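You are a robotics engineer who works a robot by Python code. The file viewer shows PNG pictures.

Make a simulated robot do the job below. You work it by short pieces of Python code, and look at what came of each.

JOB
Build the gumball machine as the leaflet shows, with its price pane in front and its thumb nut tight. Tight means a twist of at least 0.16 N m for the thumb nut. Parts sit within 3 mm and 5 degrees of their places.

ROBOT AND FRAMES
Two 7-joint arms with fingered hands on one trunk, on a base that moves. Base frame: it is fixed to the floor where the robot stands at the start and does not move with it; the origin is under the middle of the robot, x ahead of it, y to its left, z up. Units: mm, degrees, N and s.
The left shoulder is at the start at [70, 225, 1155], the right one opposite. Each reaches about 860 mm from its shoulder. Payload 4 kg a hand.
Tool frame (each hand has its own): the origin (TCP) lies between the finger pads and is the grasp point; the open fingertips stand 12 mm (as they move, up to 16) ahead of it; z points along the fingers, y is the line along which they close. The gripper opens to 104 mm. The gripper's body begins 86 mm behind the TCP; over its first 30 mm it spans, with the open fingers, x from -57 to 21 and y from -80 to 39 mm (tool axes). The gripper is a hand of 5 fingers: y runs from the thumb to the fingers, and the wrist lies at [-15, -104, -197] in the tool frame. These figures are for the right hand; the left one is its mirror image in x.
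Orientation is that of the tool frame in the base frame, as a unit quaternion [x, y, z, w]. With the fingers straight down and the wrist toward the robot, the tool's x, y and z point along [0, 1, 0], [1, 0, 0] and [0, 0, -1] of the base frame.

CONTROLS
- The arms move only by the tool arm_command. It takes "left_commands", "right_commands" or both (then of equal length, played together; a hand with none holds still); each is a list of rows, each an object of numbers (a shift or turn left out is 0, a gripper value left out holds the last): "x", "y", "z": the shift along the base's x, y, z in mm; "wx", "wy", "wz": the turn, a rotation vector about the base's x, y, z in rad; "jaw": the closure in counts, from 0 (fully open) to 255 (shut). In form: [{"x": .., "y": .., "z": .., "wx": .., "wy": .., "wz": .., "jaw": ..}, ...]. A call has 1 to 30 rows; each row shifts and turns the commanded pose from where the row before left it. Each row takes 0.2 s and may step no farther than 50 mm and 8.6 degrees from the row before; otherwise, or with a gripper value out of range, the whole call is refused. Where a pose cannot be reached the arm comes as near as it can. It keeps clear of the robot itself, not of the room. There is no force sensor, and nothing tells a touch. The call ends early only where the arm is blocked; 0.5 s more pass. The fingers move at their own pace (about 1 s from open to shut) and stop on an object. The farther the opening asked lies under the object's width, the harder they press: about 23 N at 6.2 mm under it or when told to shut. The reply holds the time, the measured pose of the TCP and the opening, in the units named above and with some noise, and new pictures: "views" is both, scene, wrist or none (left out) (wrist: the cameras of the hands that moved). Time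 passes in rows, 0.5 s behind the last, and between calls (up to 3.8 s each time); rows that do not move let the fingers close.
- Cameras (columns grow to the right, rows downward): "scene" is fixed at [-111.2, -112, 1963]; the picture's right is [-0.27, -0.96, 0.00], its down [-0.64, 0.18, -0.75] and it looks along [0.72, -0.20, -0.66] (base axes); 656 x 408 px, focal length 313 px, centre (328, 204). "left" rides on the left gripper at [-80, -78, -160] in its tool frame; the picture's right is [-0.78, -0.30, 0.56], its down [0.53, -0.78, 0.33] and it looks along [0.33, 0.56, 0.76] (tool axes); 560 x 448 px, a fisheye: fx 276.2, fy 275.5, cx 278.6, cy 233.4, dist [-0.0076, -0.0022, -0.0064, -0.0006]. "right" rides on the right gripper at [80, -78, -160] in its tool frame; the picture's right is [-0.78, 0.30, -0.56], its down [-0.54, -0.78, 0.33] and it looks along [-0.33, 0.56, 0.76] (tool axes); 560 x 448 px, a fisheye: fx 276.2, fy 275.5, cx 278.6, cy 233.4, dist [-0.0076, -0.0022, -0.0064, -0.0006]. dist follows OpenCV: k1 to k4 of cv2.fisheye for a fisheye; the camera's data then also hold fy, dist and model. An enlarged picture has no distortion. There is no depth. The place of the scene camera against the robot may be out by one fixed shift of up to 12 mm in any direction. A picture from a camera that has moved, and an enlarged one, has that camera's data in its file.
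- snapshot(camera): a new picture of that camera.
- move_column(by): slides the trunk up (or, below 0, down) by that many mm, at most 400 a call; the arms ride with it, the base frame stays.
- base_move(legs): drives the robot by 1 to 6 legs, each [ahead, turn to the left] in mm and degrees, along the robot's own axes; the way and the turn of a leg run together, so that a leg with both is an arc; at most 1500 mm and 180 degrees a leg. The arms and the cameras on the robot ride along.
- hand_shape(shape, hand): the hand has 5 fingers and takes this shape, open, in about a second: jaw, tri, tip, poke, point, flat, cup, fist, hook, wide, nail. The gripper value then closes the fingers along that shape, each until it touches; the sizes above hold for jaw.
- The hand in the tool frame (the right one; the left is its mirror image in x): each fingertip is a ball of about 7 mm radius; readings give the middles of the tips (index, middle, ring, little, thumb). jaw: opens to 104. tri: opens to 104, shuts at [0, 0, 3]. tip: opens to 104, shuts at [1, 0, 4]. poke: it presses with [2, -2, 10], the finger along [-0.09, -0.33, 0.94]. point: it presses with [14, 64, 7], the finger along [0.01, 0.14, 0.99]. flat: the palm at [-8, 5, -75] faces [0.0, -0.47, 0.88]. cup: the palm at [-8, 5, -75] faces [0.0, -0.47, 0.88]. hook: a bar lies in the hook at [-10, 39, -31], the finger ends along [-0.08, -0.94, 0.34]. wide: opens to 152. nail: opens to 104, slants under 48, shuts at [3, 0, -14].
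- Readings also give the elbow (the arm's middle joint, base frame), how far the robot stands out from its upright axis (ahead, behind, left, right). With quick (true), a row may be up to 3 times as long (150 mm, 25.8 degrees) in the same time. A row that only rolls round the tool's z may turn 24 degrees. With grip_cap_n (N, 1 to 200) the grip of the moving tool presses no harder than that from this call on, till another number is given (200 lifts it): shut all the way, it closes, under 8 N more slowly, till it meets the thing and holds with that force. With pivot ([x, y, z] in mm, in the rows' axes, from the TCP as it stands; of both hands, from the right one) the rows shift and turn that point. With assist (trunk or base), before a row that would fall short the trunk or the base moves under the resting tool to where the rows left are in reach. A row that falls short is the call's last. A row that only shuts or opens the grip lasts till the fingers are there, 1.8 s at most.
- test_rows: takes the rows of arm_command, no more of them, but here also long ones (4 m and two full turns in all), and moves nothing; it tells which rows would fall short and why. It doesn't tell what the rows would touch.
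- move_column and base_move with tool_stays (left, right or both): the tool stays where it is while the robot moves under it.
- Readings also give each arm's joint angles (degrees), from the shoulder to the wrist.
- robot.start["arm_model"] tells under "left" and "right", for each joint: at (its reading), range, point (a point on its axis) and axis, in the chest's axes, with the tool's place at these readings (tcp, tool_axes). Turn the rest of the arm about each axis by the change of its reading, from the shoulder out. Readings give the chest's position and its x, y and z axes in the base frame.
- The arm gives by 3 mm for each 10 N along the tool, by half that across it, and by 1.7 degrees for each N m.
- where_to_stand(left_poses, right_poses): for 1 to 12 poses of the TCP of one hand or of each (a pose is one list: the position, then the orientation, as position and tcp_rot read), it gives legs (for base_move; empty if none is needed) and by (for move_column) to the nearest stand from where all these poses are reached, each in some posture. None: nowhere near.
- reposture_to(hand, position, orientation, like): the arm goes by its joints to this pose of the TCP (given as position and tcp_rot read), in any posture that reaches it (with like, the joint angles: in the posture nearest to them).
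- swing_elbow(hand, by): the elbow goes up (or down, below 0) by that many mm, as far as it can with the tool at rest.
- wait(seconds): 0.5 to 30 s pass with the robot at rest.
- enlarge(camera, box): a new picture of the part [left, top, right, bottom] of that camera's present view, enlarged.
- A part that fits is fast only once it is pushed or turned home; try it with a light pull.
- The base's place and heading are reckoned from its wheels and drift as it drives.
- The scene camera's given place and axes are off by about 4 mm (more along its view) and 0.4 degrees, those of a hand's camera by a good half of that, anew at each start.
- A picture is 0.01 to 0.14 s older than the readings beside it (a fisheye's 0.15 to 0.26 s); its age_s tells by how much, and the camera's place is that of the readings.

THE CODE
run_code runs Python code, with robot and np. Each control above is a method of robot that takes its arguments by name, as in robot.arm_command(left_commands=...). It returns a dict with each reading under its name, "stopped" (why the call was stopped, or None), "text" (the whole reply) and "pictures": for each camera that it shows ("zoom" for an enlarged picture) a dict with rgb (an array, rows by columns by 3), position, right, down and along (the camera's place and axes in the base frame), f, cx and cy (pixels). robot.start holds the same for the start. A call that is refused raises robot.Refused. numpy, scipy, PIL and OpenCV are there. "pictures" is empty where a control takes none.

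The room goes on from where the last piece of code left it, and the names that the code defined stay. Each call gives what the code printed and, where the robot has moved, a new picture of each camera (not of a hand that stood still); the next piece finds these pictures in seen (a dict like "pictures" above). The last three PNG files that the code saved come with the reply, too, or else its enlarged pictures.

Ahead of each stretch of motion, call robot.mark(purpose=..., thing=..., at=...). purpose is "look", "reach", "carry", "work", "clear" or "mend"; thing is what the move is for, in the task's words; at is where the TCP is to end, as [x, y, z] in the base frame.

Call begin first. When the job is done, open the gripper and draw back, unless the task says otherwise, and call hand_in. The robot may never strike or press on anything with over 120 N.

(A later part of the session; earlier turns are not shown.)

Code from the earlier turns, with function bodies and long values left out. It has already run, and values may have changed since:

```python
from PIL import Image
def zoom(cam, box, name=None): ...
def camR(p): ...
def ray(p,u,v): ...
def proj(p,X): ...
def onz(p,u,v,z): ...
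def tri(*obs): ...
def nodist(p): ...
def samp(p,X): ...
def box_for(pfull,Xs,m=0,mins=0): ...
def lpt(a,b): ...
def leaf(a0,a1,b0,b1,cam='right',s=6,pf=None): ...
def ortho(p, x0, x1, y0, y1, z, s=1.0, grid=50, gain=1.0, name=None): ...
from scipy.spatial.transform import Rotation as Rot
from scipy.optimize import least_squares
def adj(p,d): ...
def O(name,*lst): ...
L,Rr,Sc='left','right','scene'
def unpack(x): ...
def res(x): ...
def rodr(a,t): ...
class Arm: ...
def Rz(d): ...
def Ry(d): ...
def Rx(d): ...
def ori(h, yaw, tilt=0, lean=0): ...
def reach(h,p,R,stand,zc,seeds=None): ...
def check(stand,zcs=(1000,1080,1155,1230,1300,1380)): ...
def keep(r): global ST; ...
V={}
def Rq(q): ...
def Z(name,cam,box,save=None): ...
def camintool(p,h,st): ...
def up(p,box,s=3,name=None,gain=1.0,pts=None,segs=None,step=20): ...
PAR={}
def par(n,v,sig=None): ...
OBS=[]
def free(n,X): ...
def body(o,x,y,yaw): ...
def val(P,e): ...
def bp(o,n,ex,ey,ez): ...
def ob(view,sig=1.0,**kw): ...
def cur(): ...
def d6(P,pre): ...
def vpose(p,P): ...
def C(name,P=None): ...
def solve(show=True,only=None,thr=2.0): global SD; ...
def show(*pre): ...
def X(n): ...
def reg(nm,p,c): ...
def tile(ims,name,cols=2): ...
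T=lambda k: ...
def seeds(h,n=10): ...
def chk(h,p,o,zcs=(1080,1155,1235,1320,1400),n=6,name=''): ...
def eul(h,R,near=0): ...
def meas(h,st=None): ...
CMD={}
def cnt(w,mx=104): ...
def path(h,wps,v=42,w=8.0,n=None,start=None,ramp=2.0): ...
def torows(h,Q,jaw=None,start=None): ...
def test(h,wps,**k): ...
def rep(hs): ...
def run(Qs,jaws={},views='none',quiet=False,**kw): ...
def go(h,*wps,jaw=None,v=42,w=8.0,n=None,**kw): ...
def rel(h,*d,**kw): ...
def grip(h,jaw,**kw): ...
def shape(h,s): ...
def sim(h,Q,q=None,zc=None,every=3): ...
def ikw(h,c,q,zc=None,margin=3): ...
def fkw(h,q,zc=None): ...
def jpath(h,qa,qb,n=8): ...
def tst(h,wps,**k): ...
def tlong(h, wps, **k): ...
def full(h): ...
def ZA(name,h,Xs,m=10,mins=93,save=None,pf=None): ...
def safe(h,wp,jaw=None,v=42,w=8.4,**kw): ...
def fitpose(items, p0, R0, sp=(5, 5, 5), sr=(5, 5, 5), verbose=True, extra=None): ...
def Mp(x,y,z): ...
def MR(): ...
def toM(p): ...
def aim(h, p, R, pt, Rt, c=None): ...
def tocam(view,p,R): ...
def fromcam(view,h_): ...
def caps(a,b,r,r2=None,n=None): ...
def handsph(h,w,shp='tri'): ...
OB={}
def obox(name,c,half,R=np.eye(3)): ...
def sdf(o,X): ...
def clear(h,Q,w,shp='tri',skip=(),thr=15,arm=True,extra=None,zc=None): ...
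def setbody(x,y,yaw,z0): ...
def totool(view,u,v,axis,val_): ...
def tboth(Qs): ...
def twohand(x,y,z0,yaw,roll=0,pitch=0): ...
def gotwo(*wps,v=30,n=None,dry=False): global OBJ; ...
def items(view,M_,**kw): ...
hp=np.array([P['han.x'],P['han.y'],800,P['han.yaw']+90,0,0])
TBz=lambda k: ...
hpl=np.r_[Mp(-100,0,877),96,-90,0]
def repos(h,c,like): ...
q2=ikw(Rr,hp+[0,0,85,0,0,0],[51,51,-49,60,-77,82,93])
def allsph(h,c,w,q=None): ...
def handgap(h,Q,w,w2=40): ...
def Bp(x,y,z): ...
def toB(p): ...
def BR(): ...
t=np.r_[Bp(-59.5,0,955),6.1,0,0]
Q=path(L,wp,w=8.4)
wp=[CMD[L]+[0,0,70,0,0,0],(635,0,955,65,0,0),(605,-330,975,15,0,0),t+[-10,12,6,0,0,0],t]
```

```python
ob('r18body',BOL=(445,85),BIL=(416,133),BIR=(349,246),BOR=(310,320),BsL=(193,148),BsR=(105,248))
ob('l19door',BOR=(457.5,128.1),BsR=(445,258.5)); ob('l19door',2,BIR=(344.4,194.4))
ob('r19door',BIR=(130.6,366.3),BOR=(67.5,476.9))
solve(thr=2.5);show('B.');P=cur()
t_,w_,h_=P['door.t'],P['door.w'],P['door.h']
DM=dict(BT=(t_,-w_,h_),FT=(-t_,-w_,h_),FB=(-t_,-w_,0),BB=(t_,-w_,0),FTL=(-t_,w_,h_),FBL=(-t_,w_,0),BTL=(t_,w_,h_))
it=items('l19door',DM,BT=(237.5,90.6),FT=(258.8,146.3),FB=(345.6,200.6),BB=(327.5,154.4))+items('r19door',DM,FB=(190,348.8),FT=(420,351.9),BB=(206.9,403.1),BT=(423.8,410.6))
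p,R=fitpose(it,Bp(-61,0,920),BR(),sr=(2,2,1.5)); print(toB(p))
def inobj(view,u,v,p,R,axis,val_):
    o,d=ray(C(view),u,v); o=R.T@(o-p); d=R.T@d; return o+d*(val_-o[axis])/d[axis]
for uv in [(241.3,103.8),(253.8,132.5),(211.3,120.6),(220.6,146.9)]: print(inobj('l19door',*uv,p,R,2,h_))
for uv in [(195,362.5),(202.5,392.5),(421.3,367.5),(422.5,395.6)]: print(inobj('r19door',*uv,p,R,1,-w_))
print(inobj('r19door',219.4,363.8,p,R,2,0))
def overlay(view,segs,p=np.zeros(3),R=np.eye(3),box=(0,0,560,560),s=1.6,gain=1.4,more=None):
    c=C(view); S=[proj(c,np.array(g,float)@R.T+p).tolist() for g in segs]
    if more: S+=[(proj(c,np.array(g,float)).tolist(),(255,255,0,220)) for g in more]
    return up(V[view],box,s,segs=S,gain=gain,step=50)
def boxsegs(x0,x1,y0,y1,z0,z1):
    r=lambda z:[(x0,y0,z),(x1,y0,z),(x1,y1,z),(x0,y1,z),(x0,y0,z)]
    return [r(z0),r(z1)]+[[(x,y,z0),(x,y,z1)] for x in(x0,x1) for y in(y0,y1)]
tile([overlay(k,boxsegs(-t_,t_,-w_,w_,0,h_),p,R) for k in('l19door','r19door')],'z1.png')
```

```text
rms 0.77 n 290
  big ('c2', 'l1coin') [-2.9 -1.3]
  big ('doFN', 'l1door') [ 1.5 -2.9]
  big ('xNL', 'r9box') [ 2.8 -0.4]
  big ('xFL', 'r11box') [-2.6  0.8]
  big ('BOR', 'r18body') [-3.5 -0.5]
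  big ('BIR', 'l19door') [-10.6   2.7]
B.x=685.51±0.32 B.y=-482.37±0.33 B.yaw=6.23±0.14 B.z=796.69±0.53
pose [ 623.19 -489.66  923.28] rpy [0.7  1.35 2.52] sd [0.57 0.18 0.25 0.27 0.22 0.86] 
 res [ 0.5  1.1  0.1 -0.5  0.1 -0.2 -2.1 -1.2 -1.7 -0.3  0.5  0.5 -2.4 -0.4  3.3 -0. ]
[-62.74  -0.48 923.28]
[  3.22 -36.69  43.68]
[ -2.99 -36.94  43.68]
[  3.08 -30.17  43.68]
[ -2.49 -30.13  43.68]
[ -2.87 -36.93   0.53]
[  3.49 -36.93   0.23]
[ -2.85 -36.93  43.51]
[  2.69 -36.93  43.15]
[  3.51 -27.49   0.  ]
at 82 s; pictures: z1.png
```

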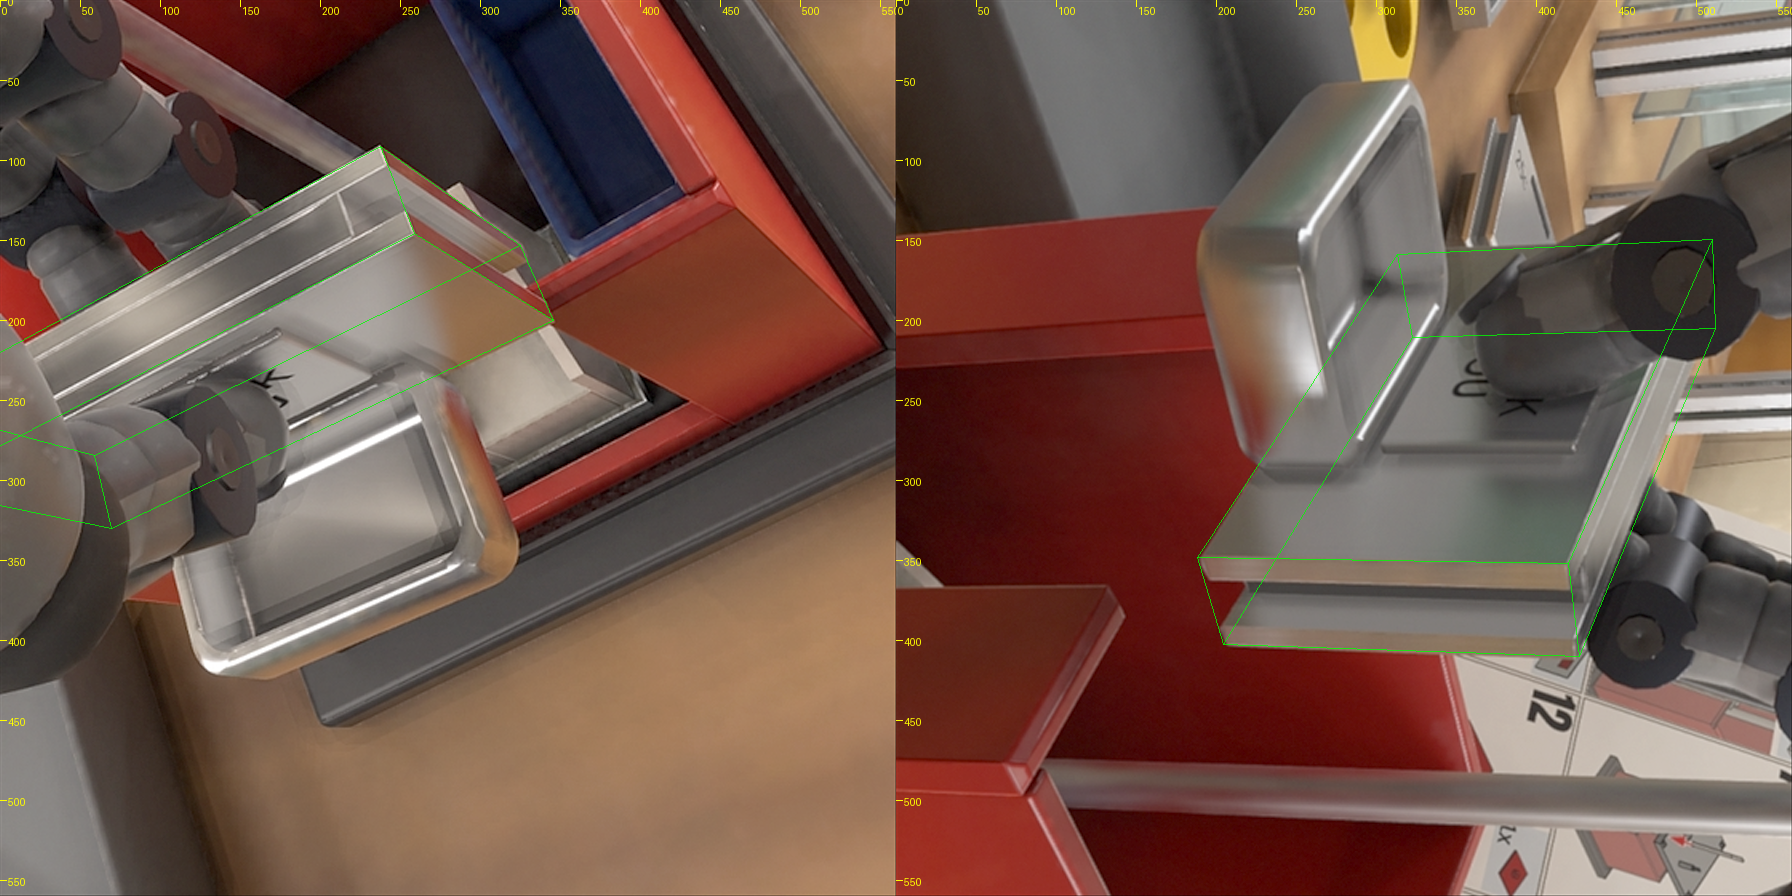

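```python
from scipy.ndimage import map_coordinates, gaussian_filter
def edgepts(view,A,B,p,R,t0=0.05,t1=0.95,n=6,rng=4,minc=2.0):
    c=C(view); 
    if '_f' not in V[view]: V[view]['_f']=gaussian_filter(np.sqrt(V[view]['rgb'].astype(float)*255),(0.7,0.7,0))
    im=V[view]['_f']; A=np.array(A,float);B=np.array(B,float); out=[]
    a,b=proj(c,R@A+p),proj(c,R@B+p); tg=(b-a)/np.linalg.norm(b-a); nr=np.array([-tg[1],tg[0]])
    for t in np.linspace(t0,t1,n):
        u=proj(c,R@(A+(B-A)*t)+p)
        if not(4<u[0]<im.shape[1]-4 and 4<u[1]<im.shape[0]-4): continue
        s=np.arange(-rng-1,rng+1.01,0.25); k=np.arange(-4,5); pts=u+s[:,None,None]*nr+k[None,:,None]*tg
        pr=np.stack([map_coordinates(im[...,ch],[pts[...,1]-0.5,pts[...,0]-0.5],order=1).mean(1) for ch in range(3)],1)
        g=np.linalg.norm(np.gradient(pr,0.25,axis=0),axis=1); gw=g*np.exp(-0.5*(s/(1.2*rng))**2); i=np.argmax(gw[4:-4])+4
        if g[i]<minc: continue
        j=slice(max(i-4,0),i+5); wgt=np.maximum(g[j]-0.6*g[i],0); out.append((view,(A,B),u+nr*(s[j]@wgt/wgt.sum())))
    return out
def fitpose(items,p0,R0,sp=(5,5,5),sr=(5,5,5),verbose=True,extra=None):
    Cs={w:C(w) for w,_,_ in items}
    def f(x):
        R=Rot.from_rotvec(np.radians(x[3:])).as_matrix()@R0; p=p0+x[:3]; r=[]
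        for w,m,uv in items:
            q=proj(Cs[w],np.array(m,float)@R.T+p)
            if q.ndim==1: r+=list(q-uv)
            else: d=q[1]-q[0]; e=np.array(uv)-q[0]; r.append((d[0]*e[1]-d[1]*e[0])/np.linalg.norm(d))
        return np.r_[r,x[:3]/np.array(sp),x[3:]/np.array(sr)]
    s=least_squares(f,np.zeros(6),loss='soft_l1',f_scale=1.5); x=s.x; sd=np.sqrt(np.diag(np.linalg.inv(s.jac.T@s.jac)))
    R=Rot.from_rotvec(np.radians(x[3:])).as_matrix()@R0; p=p0+x[:3]
    if verbose: print('pose',p.round(2),'rpy',Rot.from_matrix(R).as_euler('xyz',degrees=True).round(2),'sd',sd.round(2),'\n res',s.fun[:-6].round(1))
    return p,R
OBS[:]=[o for o in OBS if (o[0],o[1]) not in(('BIR','l19door'),('BOR','r18body'))]; solve(show=False)
ed=edgepts('l19door',DM['BT'],DM['BTL'],p,R,0.05,0.7,rng=3)+edgepts('r19door',DM['FTL'],DM['FBL'],p,R,0.55,0.8,n=3,rng=6)+edgepts('r19door',DM['FB'],DM['FBL'],p,R,0.05,0.2,n=2,rng=4)+edgepts('r19door',DM['BT'],DM['BTL'],p,R,0.05,0.45,n=4,rng=5)
p,R=fitpose(it+ed,p,R,sr=(2,2,3)); print(toB(p))
I=[overlay(k,boxsegs(-t_,t_,-w_,w_,0,h_),p,R) for k in('l19door','r19door')]
tile([up(V[k],(0,0,560,560),1.6,pts=[e[2] for e in ed if e[0]==k],gain=1.4,step=50) for k in('l19door','r19door')],'z1.png')
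```

```text
pose [ 622.85 -489.9   923.08] rpy [0.52 1.35 2.96] sd [0.12 0.18 0.16 0.23 0.2  0.12] 
 res [-0.4  1.5 -0.3 -0.3  0.5 -0.3 -2.1 -1.1 -2.2  0.4  0.5  0.8 -2.7  0.1  3.4  0.   0.7  0.5  0.2 -0.  -0.4 -0.5 -0.7 -0.4  0.9  1.7  1.1  0.4 -0.3 -1.  -1.3]
[-63.17  -0.69 923.08]
at 82 s; pictures: z1.png
```

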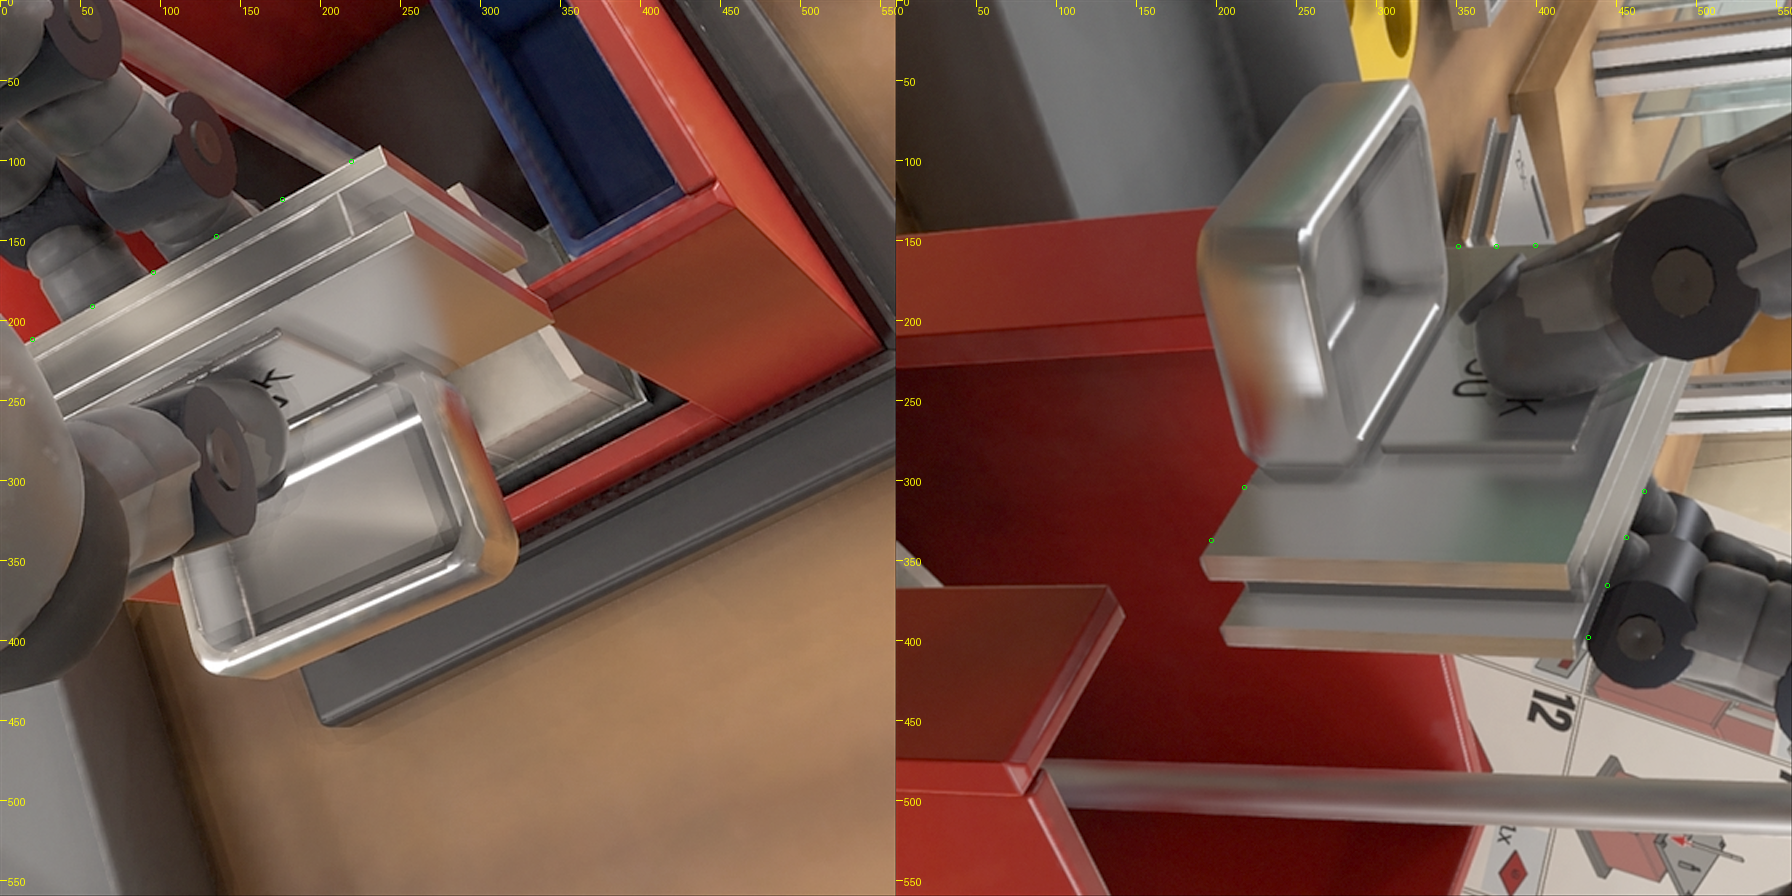

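```python
held=tocam('l19door',p,R)
c=aim(L,p,R,Bp(-60.5,0,910.5),BR()); print(c-CMD[L])
go(L,c+[0,0,4,0,0,0],c,v=6,w=1.5)
```

```text
[  1.74   1.37 -12.52   3.19   0.59   1.32]
left at [ 628.  -487.7  943.1    9.2    0.8    1.2] err [ 0.  -0.2  0.6 -0.1  0.2 -0.1] w 7.1 q [  74.   -9.  -96.  103.   39. -107.  114.] elb [ 606. -189. 1146.] zc 1234.3
at 83 s; pictures: scene, left
```

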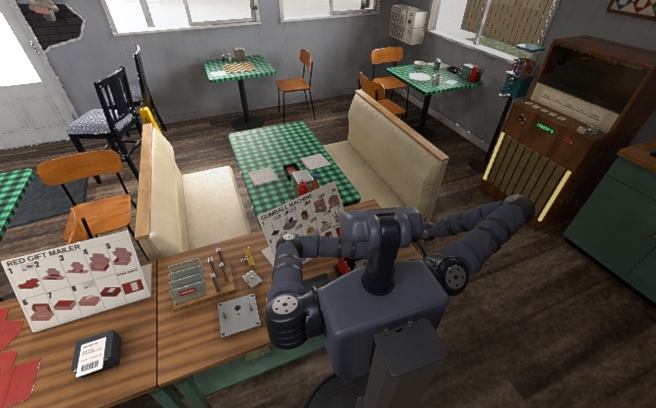

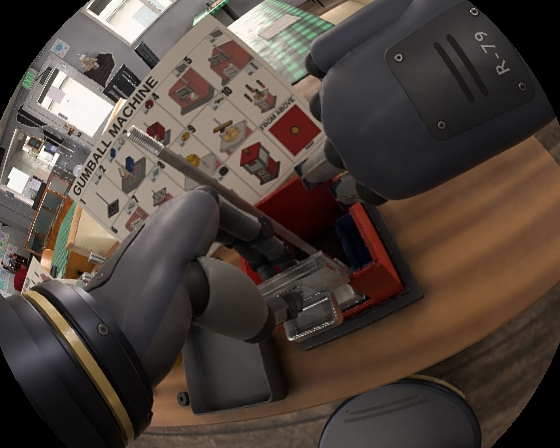

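```python
Z('l20door',L,[255,225,395,365]);ZA('r20door',Rr,[Bp(-62,62,905),Bp(-62,-62,905),Bp(-62,37,965),Bp(-62,-37,965),Bp(-90,0,920)],m=6)
p,R=fromcam('l20door',held); print(toB(p),Rot.from_matrix(R).as_euler('xyz',degrees=True))
more=[[X('BOR'),X('BIR'),X('BsR'),X('BsL'),X('BIL'),X('BOL')]]
tile([overlay(k,boxsegs(-t_,t_,-w_,w_,0,h_),p,R,more=more) for k in('l20door','r20door')],'z1.png')
```

```text
[-60.92  -0.29 909.99] [-0.05 -0.17  6.13]
at 83 s; pictures: z1.png
```

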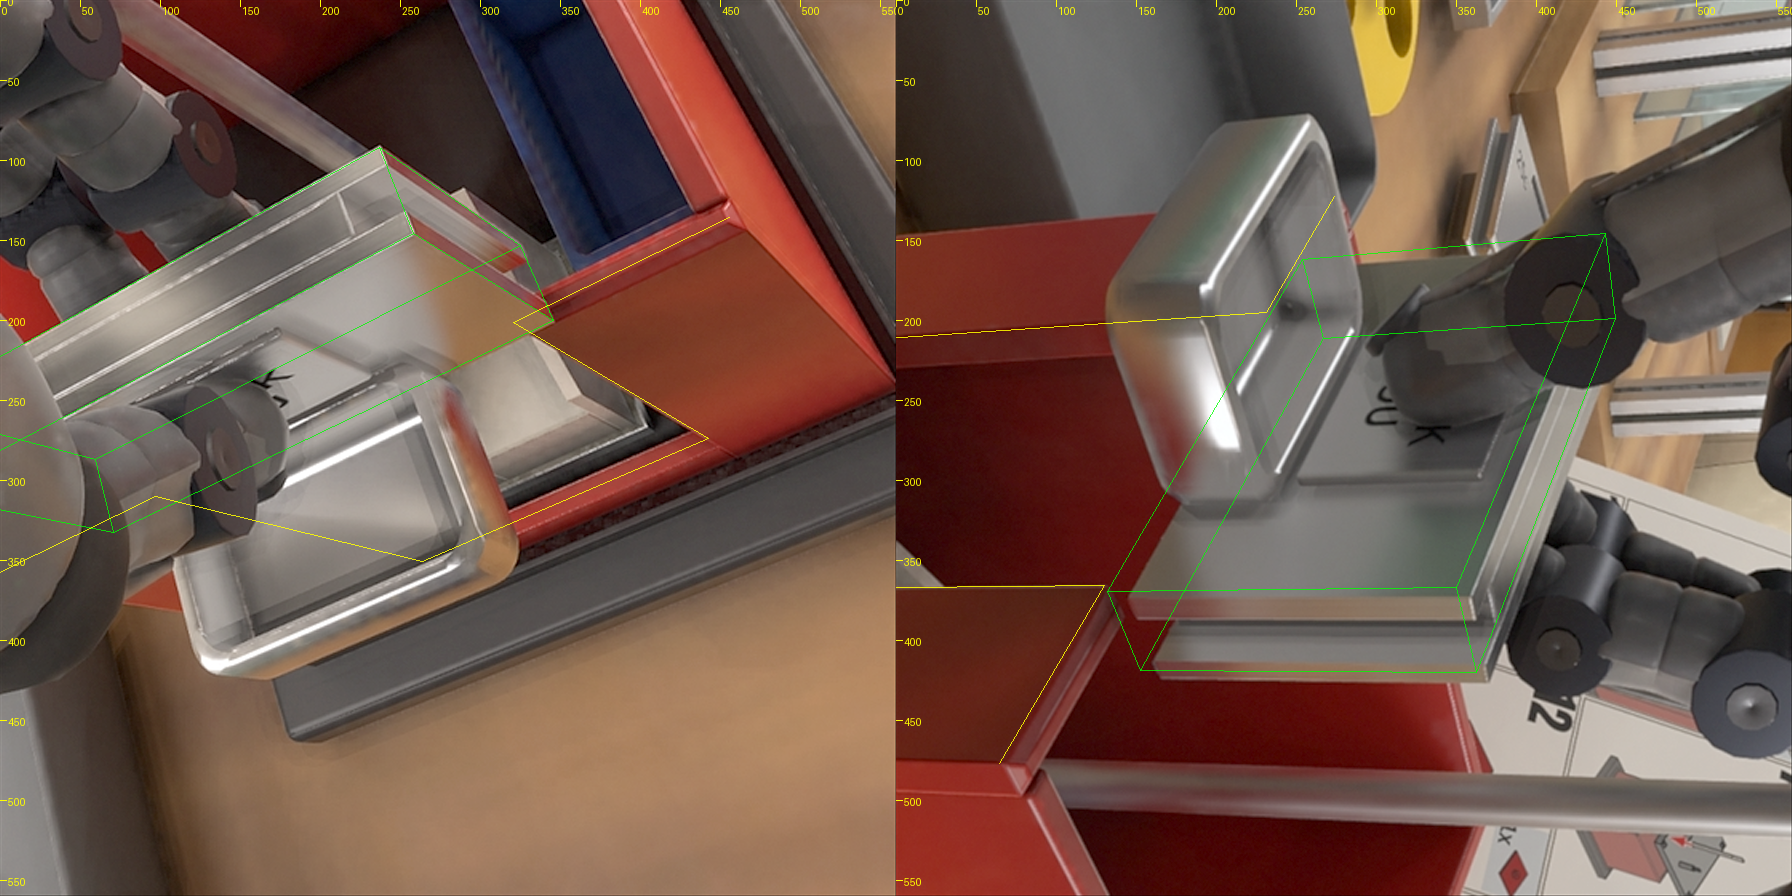

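```python
SIGS=(0.6,0.15)
for k,v in PAR.items():
    if k.startswith('st'): v[2]=SIGS[0] if int(k[-1])<3 else SIGS[1]
I3=np.eye(3); O3=np.zeros(3)
def refcam(its,verbose=True):
    w0=its[0][0]; pre=f"st{V[w0]['st']}{V[w0]['cam']}"
    for i in range(6):
        if f'{pre}.{i}' not in PAR: par(f'{pre}.{i}',0,SIGS[0] if i<3 else SIGS[1])
    P=cur()
    def f(x):
        for i in range(6): P[f'{pre}.{i}']=x[i]
        Cs={w:C(w,P) for w in set(i[0] for i in its)}; r=[]
        for w,m,uv in its:
            q=proj(Cs[w],np.array(m,float))
            if q.ndim==1: r+=list(q-uv)
            else: d=q[1]-q[0]; e=np.array(uv)-q[0]; r.append((d[0]*e[1]-d[1]*e[0])/np.linalg.norm(d))
        return np.r_[r,x[:3]/SIGS[0],x[3:]/SIGS[1]]
    s=least_squares(f,np.zeros(6),loss='soft_l1',f_scale=1.5)
    for i in range(6): PAR[f'{pre}.{i}'][0]=s.x[i]
    if verbose: print(pre,s.x.round(2),'res',s.fun[:-6].round(1))
def wit(view,**kw): return [(view,X(k),uv) for k,uv in kw.items()]
def wedge(view,A,B,t0=.05,t1=.95,n=5,rng=3): return edgepts(view,X(A) if isinstance(A,str) else A,X(B) if isinstance(B,str) else B,O3,I3,t0,t1,n,rng)
ob('l20door',BOR=(463.1,141.9),BsR=(445,278.8)); ob('r20door',BIR=(130.6,366.3),BOR=(67.5,476.9))
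solve(thr=3);P=cur();show('B.')
its=wit('l20door',BOR=(463.1,141.9),BsR=(445,278.8)); refcam(its)
refcam(its+wedge('l20door','BIR','BsR',.15,.7)+wedge('l20door','BOR',Bp(-62.67,-62.67,800),.1,.8))
it=items('l20door',DM,BT=(237.5,90.6),FT=(258.8,146.3),FB=(345.6,200.6),BB=(327.5,154.4))+items('r20door',DM,FB=(145,373.8),FT=(358.8,373.8),BB=(165,423.8),BT=(370,426.3))
p,R=fitpose(it,*fromcam('l20door',held),sr=(1,1,0.3),verbose=False)
ed=edgepts('l20door',DM['BT'],DM['BTL'],p,R,0.05,0.7,rng=3)+edgepts('r20door',DM['FTL'],DM['FBL'],p,R,0.45,0.6,n=3,rng=5)+edgepts('r20door',DM['BT'],DM['BTL'],p,R,0.05,0.45,n=4,rng=5)
p,R=fitpose(it+ed,p,R,sr=(2,2,3)); print(toB(p))
```

```text
rms 0.7 n 292
B.x=685.32±0.37 B.y=-482.68±0.37 B.yaw=6.12±0.16 B.z=796.85±0.64
st29left [-0.61 -0.44  0.29 -0.09  0.01  0.1 ] res [-1.3 -0.2  1.3 -0.1]
st29left [-0.53 -0.25  0.62 -0.09  0.08  0.02] res [ 0.4 -1.2  3.  -0.7  0.5 -0.3 -0.6  0.7  0.8 -0.9 -0.8 -0.7 -0.6 -0.5]
pose [ 626.16 -488.88  911.28] rpy [ 0.02 -0.49  6.02] sd [0.15 0.2  0.16 0.25 0.26 0.14] 
 res [ 0.5  0.2  0.8 -1.2  1.3 -1.3 -1.4 -2.4 -3.   0.3  0.7 -2.8 -2.5 -1.   1.5 -2.6  0.  -0.3 -0.7 -1.1 -1.5 -1.6 -1.9 -0.2 -0.2  0.4  1.1  0.3 -0.1]
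[-59.48   0.15 911.28]
at 83 s; pictures: none, as the robot has not moved
```

```python
d=BR()@[-0.85,-0.1,0]
go(L,CMD[L]+[d[0],d[1],-2,0.1,0,0],CMD[L]+[d[0],d[1],-16,0.1,0,0],v=4)
Z('l21door',L,[255,225,395,365]);ZA('r21door',Rr,[Bp(-62,62,905),Bp(-62,-62,905),Bp(-62,37,965),Bp(-62,-37,965),Bp(-90,0,920)],m=6)
tile([Image.fromarray(V[k]['rgb']) for k in('l21door','r21door')],'z1.png')
```

```text
left at [ 627.  -488.4  927.     9.8    0.7    1.3] err [-0.1 -0.8  0.5  0.4  0.1  0. ] w 7.3 q [  70.   -8.  -96.  102.   35. -108.  113.] elb [ 600. -188. 1125.] zc 1234.6
at 85 s; pictures: scene, left, z1.png
```

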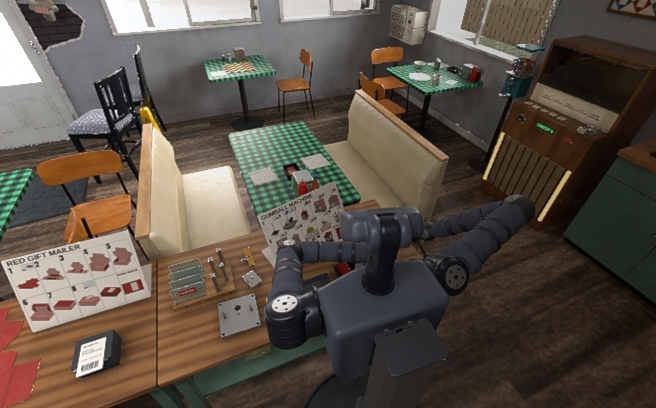

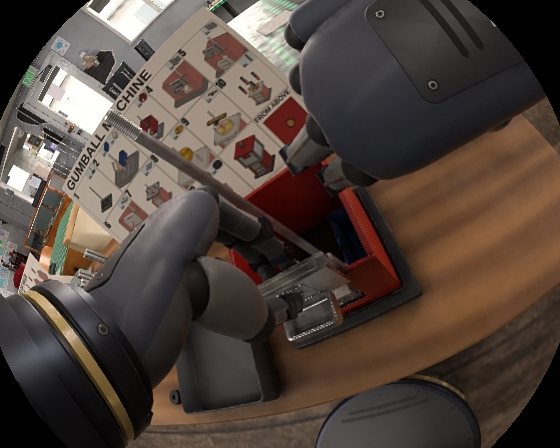

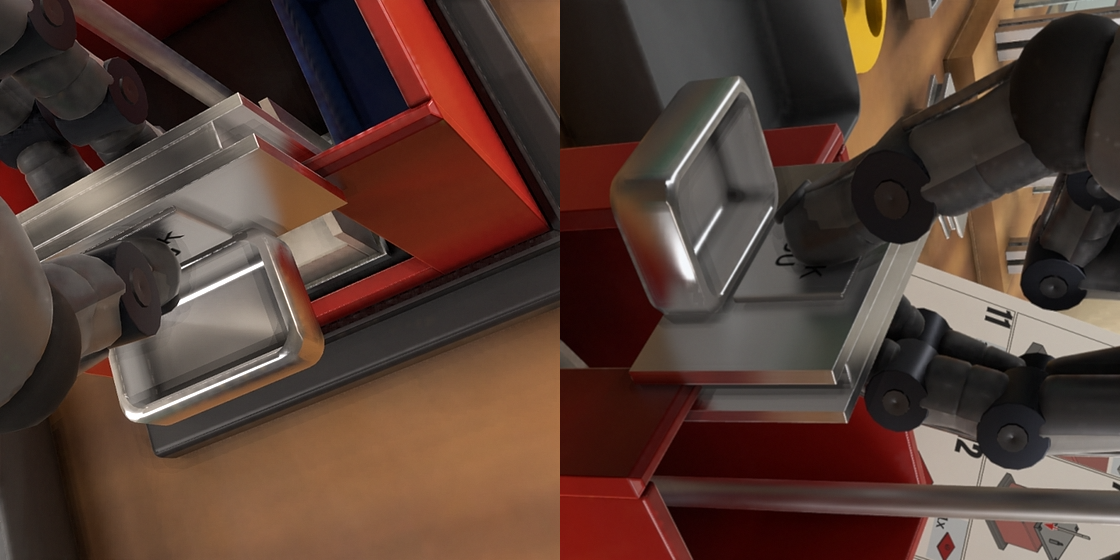

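```python
rel(L,0,0,-57,v=12)
Z('l22door',L,[255,225,395,365]);ZA('r22door',Rr,[Bp(-62,62,930),Bp(-62,-62,930),Bp(-62,37,810),Bp(-62,-62,810),Bp(-90,0,820)],m=6)
tile([Image.fromarray(V[k]['rgb']) for k in('l22door','r22door')],'z1.png')
```

```text
left at [ 626.4 -487.6  869.9    9.7    0.8    1.2] err [-0.7  0.   0.4  0.3  0.2 -0.1] w 7.3 q [  58.   -7.  -96.   98.   21. -106.  107.] elb [ 569. -181. 1059.] zc 1234.5
at 86 s; pictures: scene, left, z1.png
```

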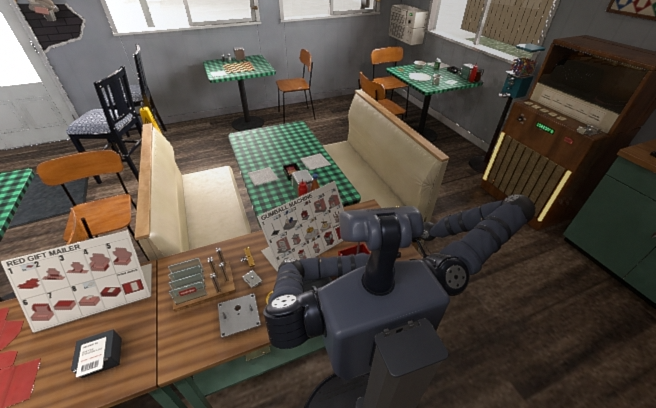

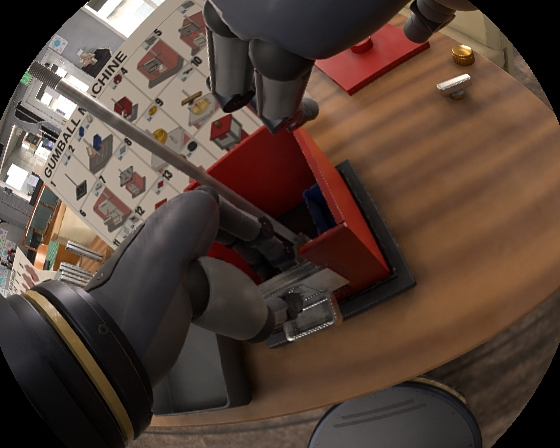

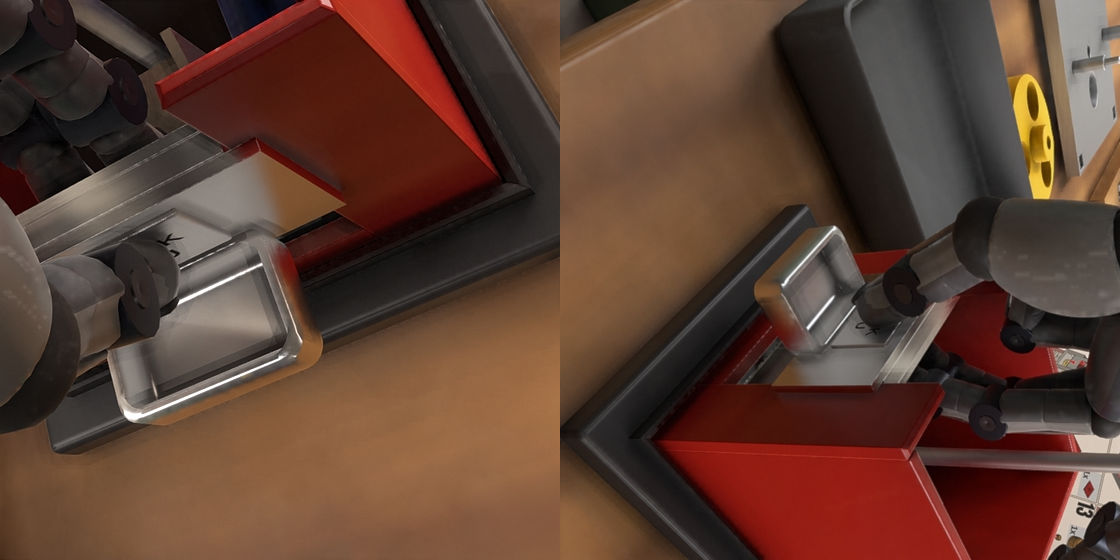

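```python
robot.mark(purpose='clear',thing='door plate',at=[620,-470,950])
grip(L,cnt(22,102))
Z('l23door',L,[255,225,395,365]);ZA('r23door',Rr,[Bp(-62,62,880),Bp(-62,-62,880),Bp(-62,37,810),Bp(-62,-62,810),Bp(-90,0,820)],m=6)
sg=boxsegs(-t_,t_,-w_,w_,0,h_)
tile([overlay(k,sg,Bp(-60.5,0,809),BR()) for k in('l23door','r23door')],'z1.png')
```

```text
left at [ 628.6 -488.7  871.3    9.5    0.7    1.5] err [ 1.5 -1.1  1.8  0.1  0.1  0.2] w 22.7 q [  58.   -7.  -96.   98.   22. -106.  107.] elb [ 568. -185. 1059.] zc 1234.5
tips [[-8.1, 18.0, 4.1], [9.0, 18.5, 4.0], [24.3, -5.8, -58.3], [37.1, -8.8, -63.3], [0.7, -19.9, 2.7]]
at 88 s; pictures: scene, left, z1.png
```

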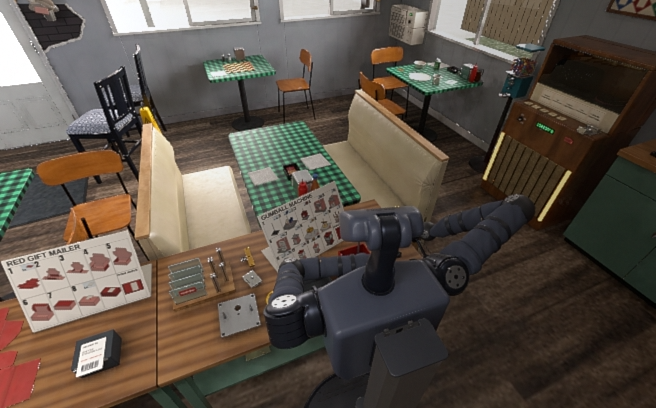

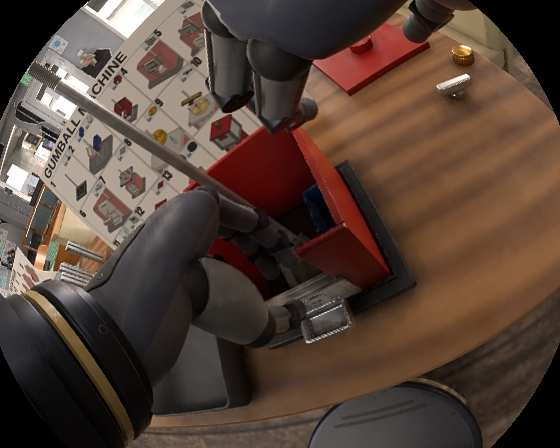

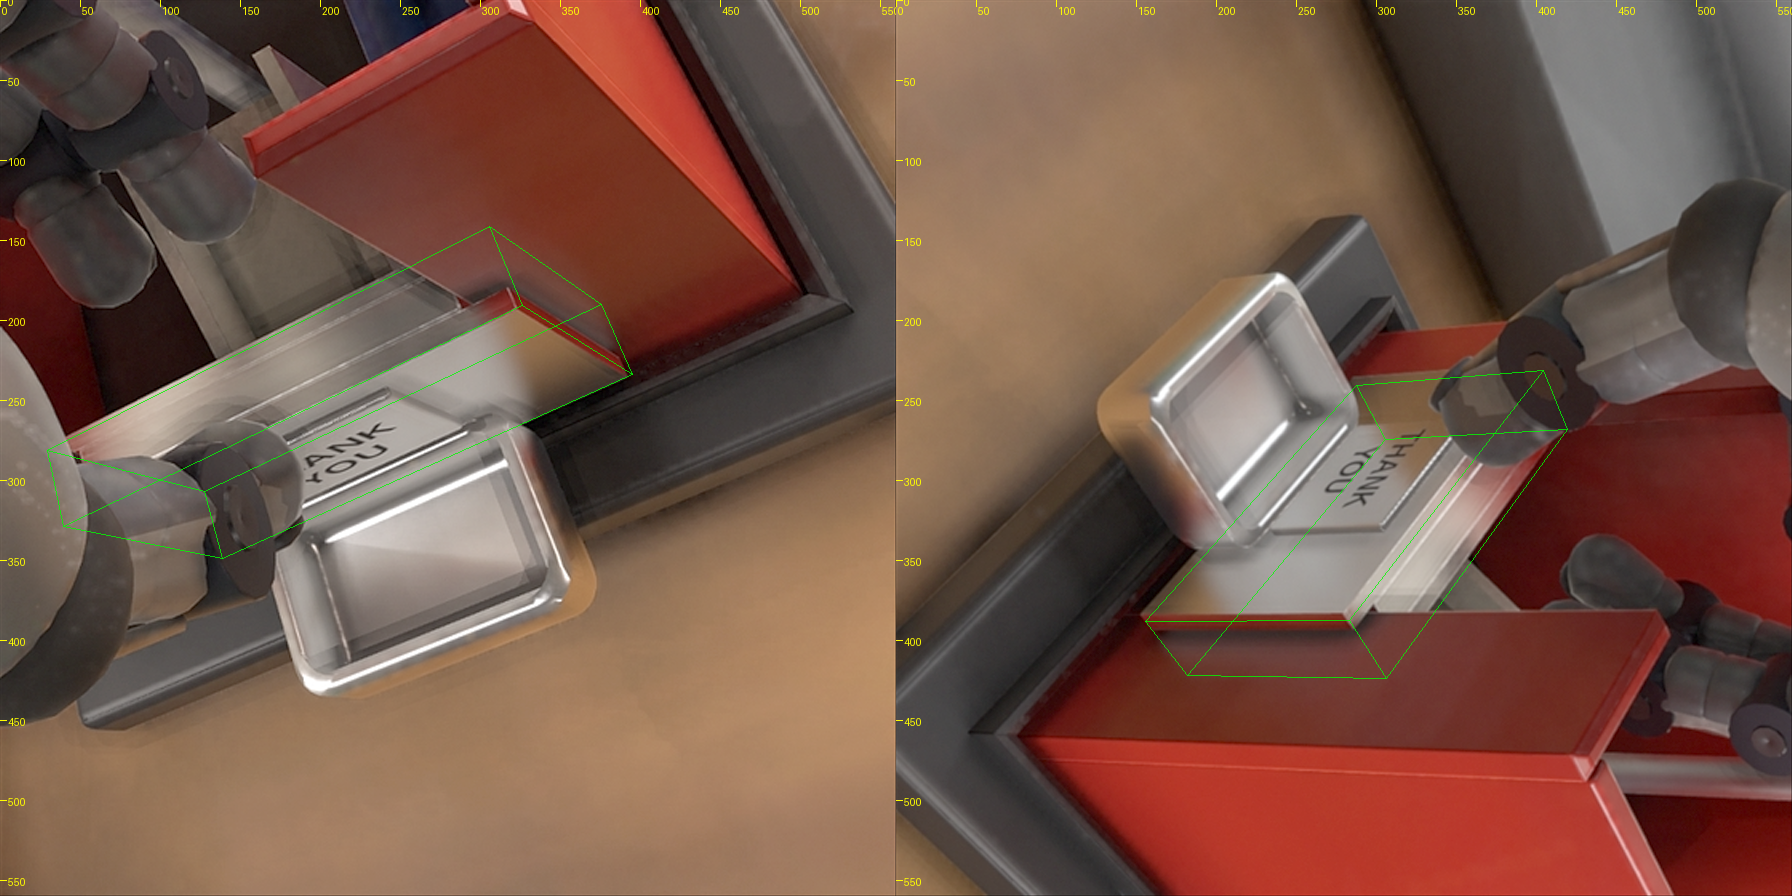

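```python
ob('l0rack',1.5,po0=(340,240),po1=(273,153),po2=(367,133),po3=(298,60)); ob('r0door',1.5,po0=(449,341),po1=(493,319),po2=(510,358),po3=(543,338))
ob('l8post',1.5,po0=(113,105)); ob('l8post',3,po2=(525,415))
ob('l23door',BIR=(161,111.3),BOR=(329,11.5),rNRb=(533,194)); ob('r23door',BIR=(474,381.3),BOR=(423.1,471.9),rNRb=(45.6,457.5),rNLb=(299,186))
solve(thr=3);P=cur()
for i in range(4): print(X(f'po{i}'))
del OB['rack']
for i in range(4): x=X(f'po{i}'); obox(f'post{i}',(x[0],x[1],(x[2]+781)/2),(7,7,(x[2]-781)/2),Rz(7))
obox('panes',(815,235,840),(70,65,60),Rz(7)); obox('rackb',(815,185,790),(75,135,10),Rz(7)); obox('wheel',(651,-118,795),(45,45,15)); obox('brush',(920,-27,784),(60,10,4),Rz(9))
OB['deck']=(np.array([620.5,40,792.]),np.array([75,75,11.]),Rz(3.2)); obox('pinR',(623.5,-11.5,822),(5,5,22));obox('pinL',(617.5,92,822),(5,5,22))
cy=P['coin.yaw']; cg=np.r_[np.array([P['coin.x'],P['coin.y'],0])+Rz(cy)@[0,11.5,0]+[0,0,P['coin.z']-5.75+3.6],cy,0,0]; print(cg)
w1=[CMD[L]+[0,0,60,0,0,0],CMD[L]+[-12,25,90,0,0,0],(680,-230,930,18,0,0),cg+[0,0,55,0,0,0]]
Q=path(L,w1); clear(L,Q,22,thr=15); clear(L,[cg],92,thr=25); handgap(L,Q,22,62)
ct=np.r_[Bp(-64,0,958),-83.9,-90,0]
w2=[cg+[0,0,70,0,0,0],(680,-180,950,-15,-35,0),(600,-400,975,-72,-82,0),ct]
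Q2=path(L,w2,start=cg); clear(L,Q2,74,thr=25); handgap(L,np.vstack([Q2,ct-[0,0,35,0,0,0]]),74,62)
print(tlong(L,w1+[cg]+w2+[ct-[0,0,35,0,0,0]]))
```

```text
rms 0.73 n 309
  big ('po2', 'l0rack') [-1.7  5.7]
  big ('BOR', 'l23door') [3.  1.5]
[755.01 114.75 910.15]
[837.08 122.73 913.04]
[799.97  80.41 910.66]
[881.92  87.55 914.58]
[769.51 -18.48 804.35  26.26   0.     0.  ]
clear: fing/rod 10@0, curl/bodyL 13@0, curl/bodyFL 14@0
clear: fing/table 13@0, thumb/table 13@0, thumb/deck 18@0
gap to other hand [26.  0.]
clear: fing/table 24@0, thumb/table 24@0
gap to other hand [17. 21.]
39 rows: left hand would fall short: row 25, 26, 27, 28, 29, 30 (row 25: the arm would meet the robot's body; short by 11.0 mm and 3.0 degrees; another posture of the arm reaches the last pose; with assist the robot looks for a place from which the rows are in reach)
at 88 s; pictures: scene
```

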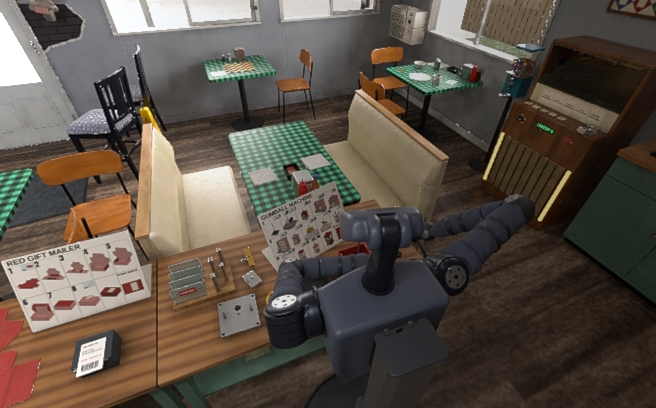

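```python
q=sim(L,path(L,w1+[cg]+w2),every=4)
for w2 in ([cg+[0,0,70,0,0,0],(680,-200,960,-25,-25,0),(620,-420,985,-78,-60,0),ct+[0,0,15,0,0,0]],
           [cg+[0,0,70,0,0,0],(700,-150,930,-50,-70,0),(640,-350,975,-84,-90,0),ct+[0,0,15,0,0,0]],
           [cg+[0,0,70,0,0,0],(680,-200,930,-60,-20,0),(625,-480,975,-84,-45,0),ct+[0,0,5,0,0,0]]):
    print(tlong(L,w1+[cg]+w2+[ct-[0,0,35,0,0,0]]))
def pose7(h,c): return [float(a) for a in np.r_[c[:3],Rot.from_matrix(ori(h,*c[3:])).as_quat()]]
print(robot.where_to_stand(left_poses=[pose7(L,ct),pose7(L,ct-[0,0,35,0,0,0])])['text'])
print(robot.where_to_stand(right_poses=[pose7(Rr,hpl),pose7(Rr,hpl+[-25,0,0,0,0,0])])['text'])
```

```text
0 [ 627. -488.  880.    9.    1.    1.] [  59.   -7.  -95.   98.   22. -107.  106.] 0.1 0.0 [ 572. -183. 1064.]
4 [ 625. -400.  956.   11.    0.    1.] [  70.    6.  -91.  119.   35. -114.  111.] 0.0 0.0 [ 603. -108. 1121.]
8 [ 675. -244.  933.   17.    0.    0.] [  70.   35.  -91.  127.   34. -100.  104.] 0.0 0.0 [ 552.   49. 1138.]
12 [736. -92. 904.  23.   0.   0.] [ 70.  56. -91. 118.  34. -78.  92.] 0.0 0.0 [ 471.  137. 1164.]
16 [770. -18. 819.  26.   0.   0.] [ 63.  57. -94. 100.  29. -61.  90.] 0.0 0.0 [ 458.  138. 1143.]
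20 [735. -76. 924.  11. -13.   0.] [ 75.  55. -94. 118.  35. -82.  76.] 0.0 0.0 [ 479.  135. 1180.]
24 [ 684. -171.  948.  -13.  -33.    0.] [  79.   38. -103.  130.   27. -102.   67.] 0.0 0.0 [ 552.   65. 1177.]
28 [ 640. -257.  964.  -37.  -54.    0.] [  87.   12. -121.  134.   21. -115.   67.] 0.0 0.0 [ 616.  -66. 1207.]
32 [ 605. -347.  974.  -61.  -74.    0.] [ 101.  -23. -139.  132.   26. -115.   79.] 4.4 2.0 [ 595. -262. 1279.]
36 [ 619. -480.  960.  -83.  -89.    0.] [  83.  -23. -141.  113.  -11. -110.   44.] 0.0 0.0 [ 595. -261. 1185.]
37 [ 622. -489.  958.  -84.  -90.    0.] [  83.  -23. -141.  111.  -13. -108.   43.] 0.1 0.0 [ 594. -262. 1181.]
40 rows: every row is in reach
43 rows: every row is in reach
44 rows: every row is in reach
legs: []
by: 0.0
legs: []
by: 0.0
at 88 s; pictures: scene
```

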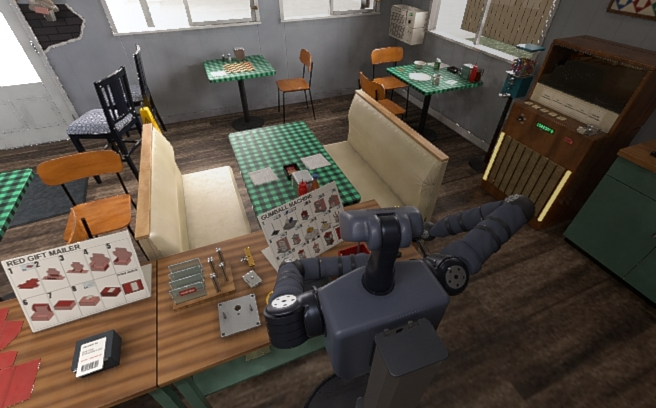

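```python
robot.mark(purpose='reach',thing='coin plate',at=cg[:3].round().tolist())
safe(L,w1,jaw=[cnt(22,102)]*6+[cnt(94,102)])
robot.mark(purpose='reach',thing='handle',at=hp[:3].round().tolist())
repos(Rr,hp+[0,0,80,0,0,0],q2[0])
```

```text
16 rows: every row is in reach
left at [769.2 -18.8 860.   26.4   0.3   0. ] err [-0.3 -0.3  0.6  0.1  0.3  0. ] w 95.8 q [  79.   58. -108.  105.   35.  -61.   94.] elb [ 469.  144. 1194.] zc 1234.5
right at [ 801.1 -716.5  879.9   86.4    0.     0.1] err [ 0.5  0.6 -0.1 -0.1  0.   0.1] w 62.6 q [ 51.  51. -48.  60. -78.  83.  93.] elb [ 498. -822. 1108.] zc 1234.1
None 95.0
at 95 s; pictures: scene, right, left
```

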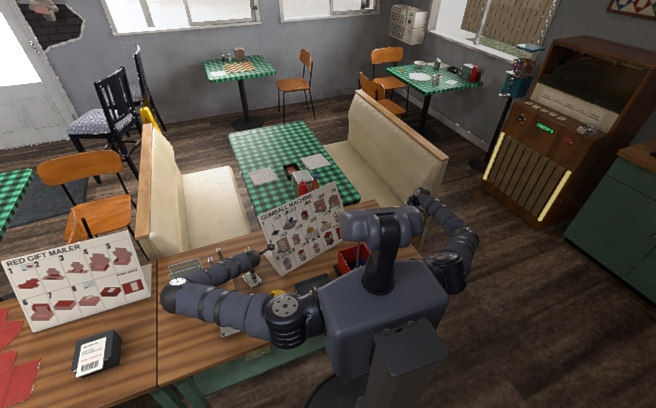

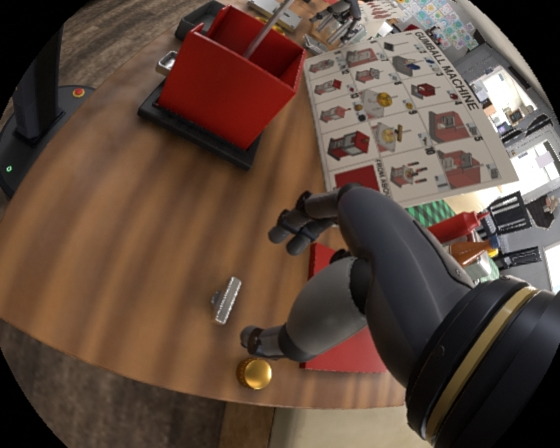

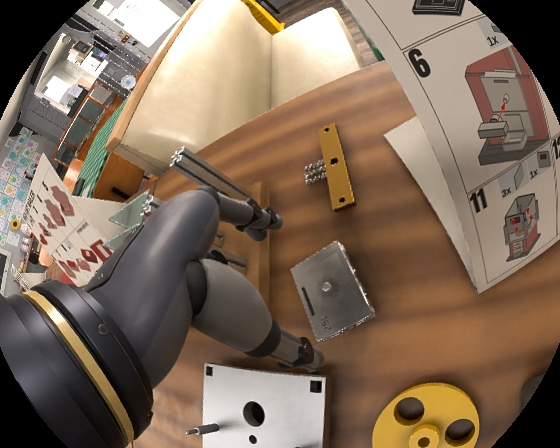

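```python
ZA('l24coin',L,[X(n) for n in('c1','c2','c3','c4')],m=14,save='z1.png');ZA('r24han',Rr,[X('haFL'),X('haNR')],save='z2.png')
ZA('r24nut',Rr,[[850,-765,790]],save='z3.png');
ZA('l24brush',L,[X('bh1'),X('bh2')],m=14);ZA('l24posts',L,[X(f'po{i}') for i in range(4)],m=14);ZA('l24wheel',L,[X('wh')],mins=130);
```

```text
at 95 s; pictures: z1.png, z2.png, z3.png
```

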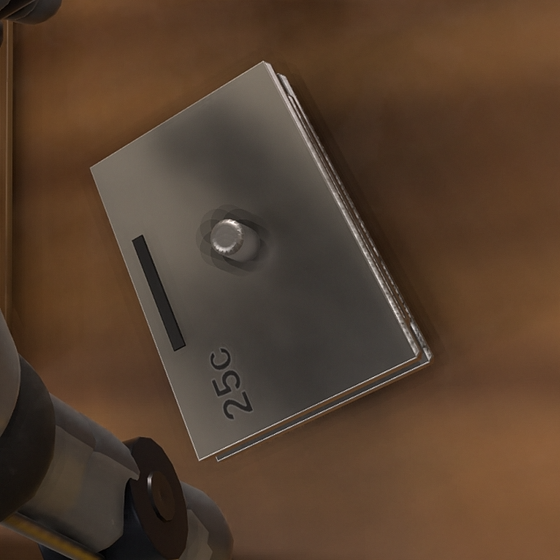

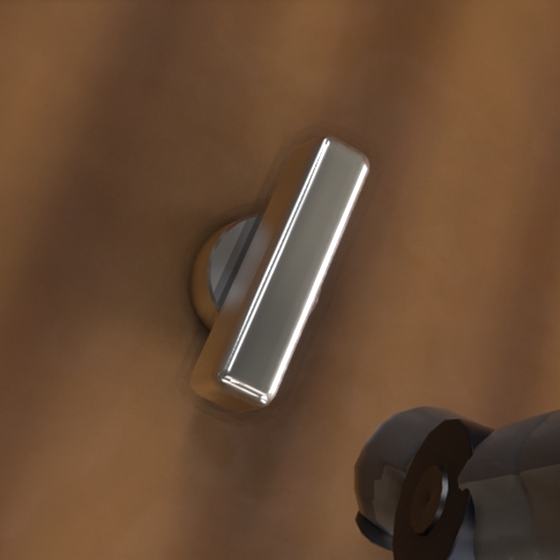

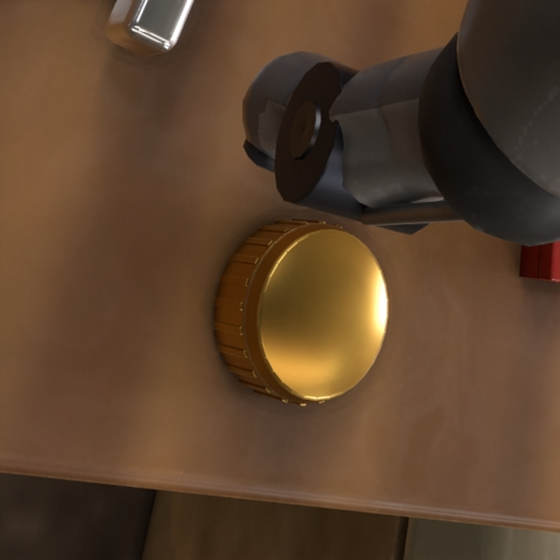

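```python
par('coin.px',0);par('coin.py',0);par('coin.pz',816); bp('coin','cpeg','coin.px','coin.py','coin.pz')
OBS[:]=[o for o in OBS if (o[0],o[1]) not in(('c2','l1coin'),('po2','l0rack'))]
ob('l24coin',c4=(90,168),c1=(264,62),c2=(415,357),c3=(199,460),cpeg=(226,236)); ob('l0coin',1.5,cpeg=(285,312));ob('r0coin',1.5,cpeg=(272,298));ob('l1coin',1.5,cpeg=(263,402))
ob('r24han',1.5,haNL=(330,141),haFL=(361,160),haFR=(268,392),haNR=(232,373))
solve(thr=3);P=cur();show('coin','han','tz')
for i,k in enumerate(['l24brush','l24posts','l24wheel']): Image.fromarray(V[k]['rgb']).save(f'z{i+1}.png')
```

```text
rms 0.71 n 319
coin.x=774.76±0.40 coin.y=-28.38±0.36 coin.yaw=26.23±0.13 coin.w=37.03±0.12 coin.h=25.99±0.10 coin.z=806.24±0.69 coin.px=0.32±0.35 coin.py=-2.79±0.25 coin.pz=815.17±0.92
han.x=801.00±0.51 han.y=-717.32±0.63 han.yaw=-2.65±0.27 han.l=3.57±0.09 han.w=21.44±0.11 han.h=23.29±0.92
tz=780.84±0.61
at 95 s; pictures: z1.png, z2.png, z3.png
```

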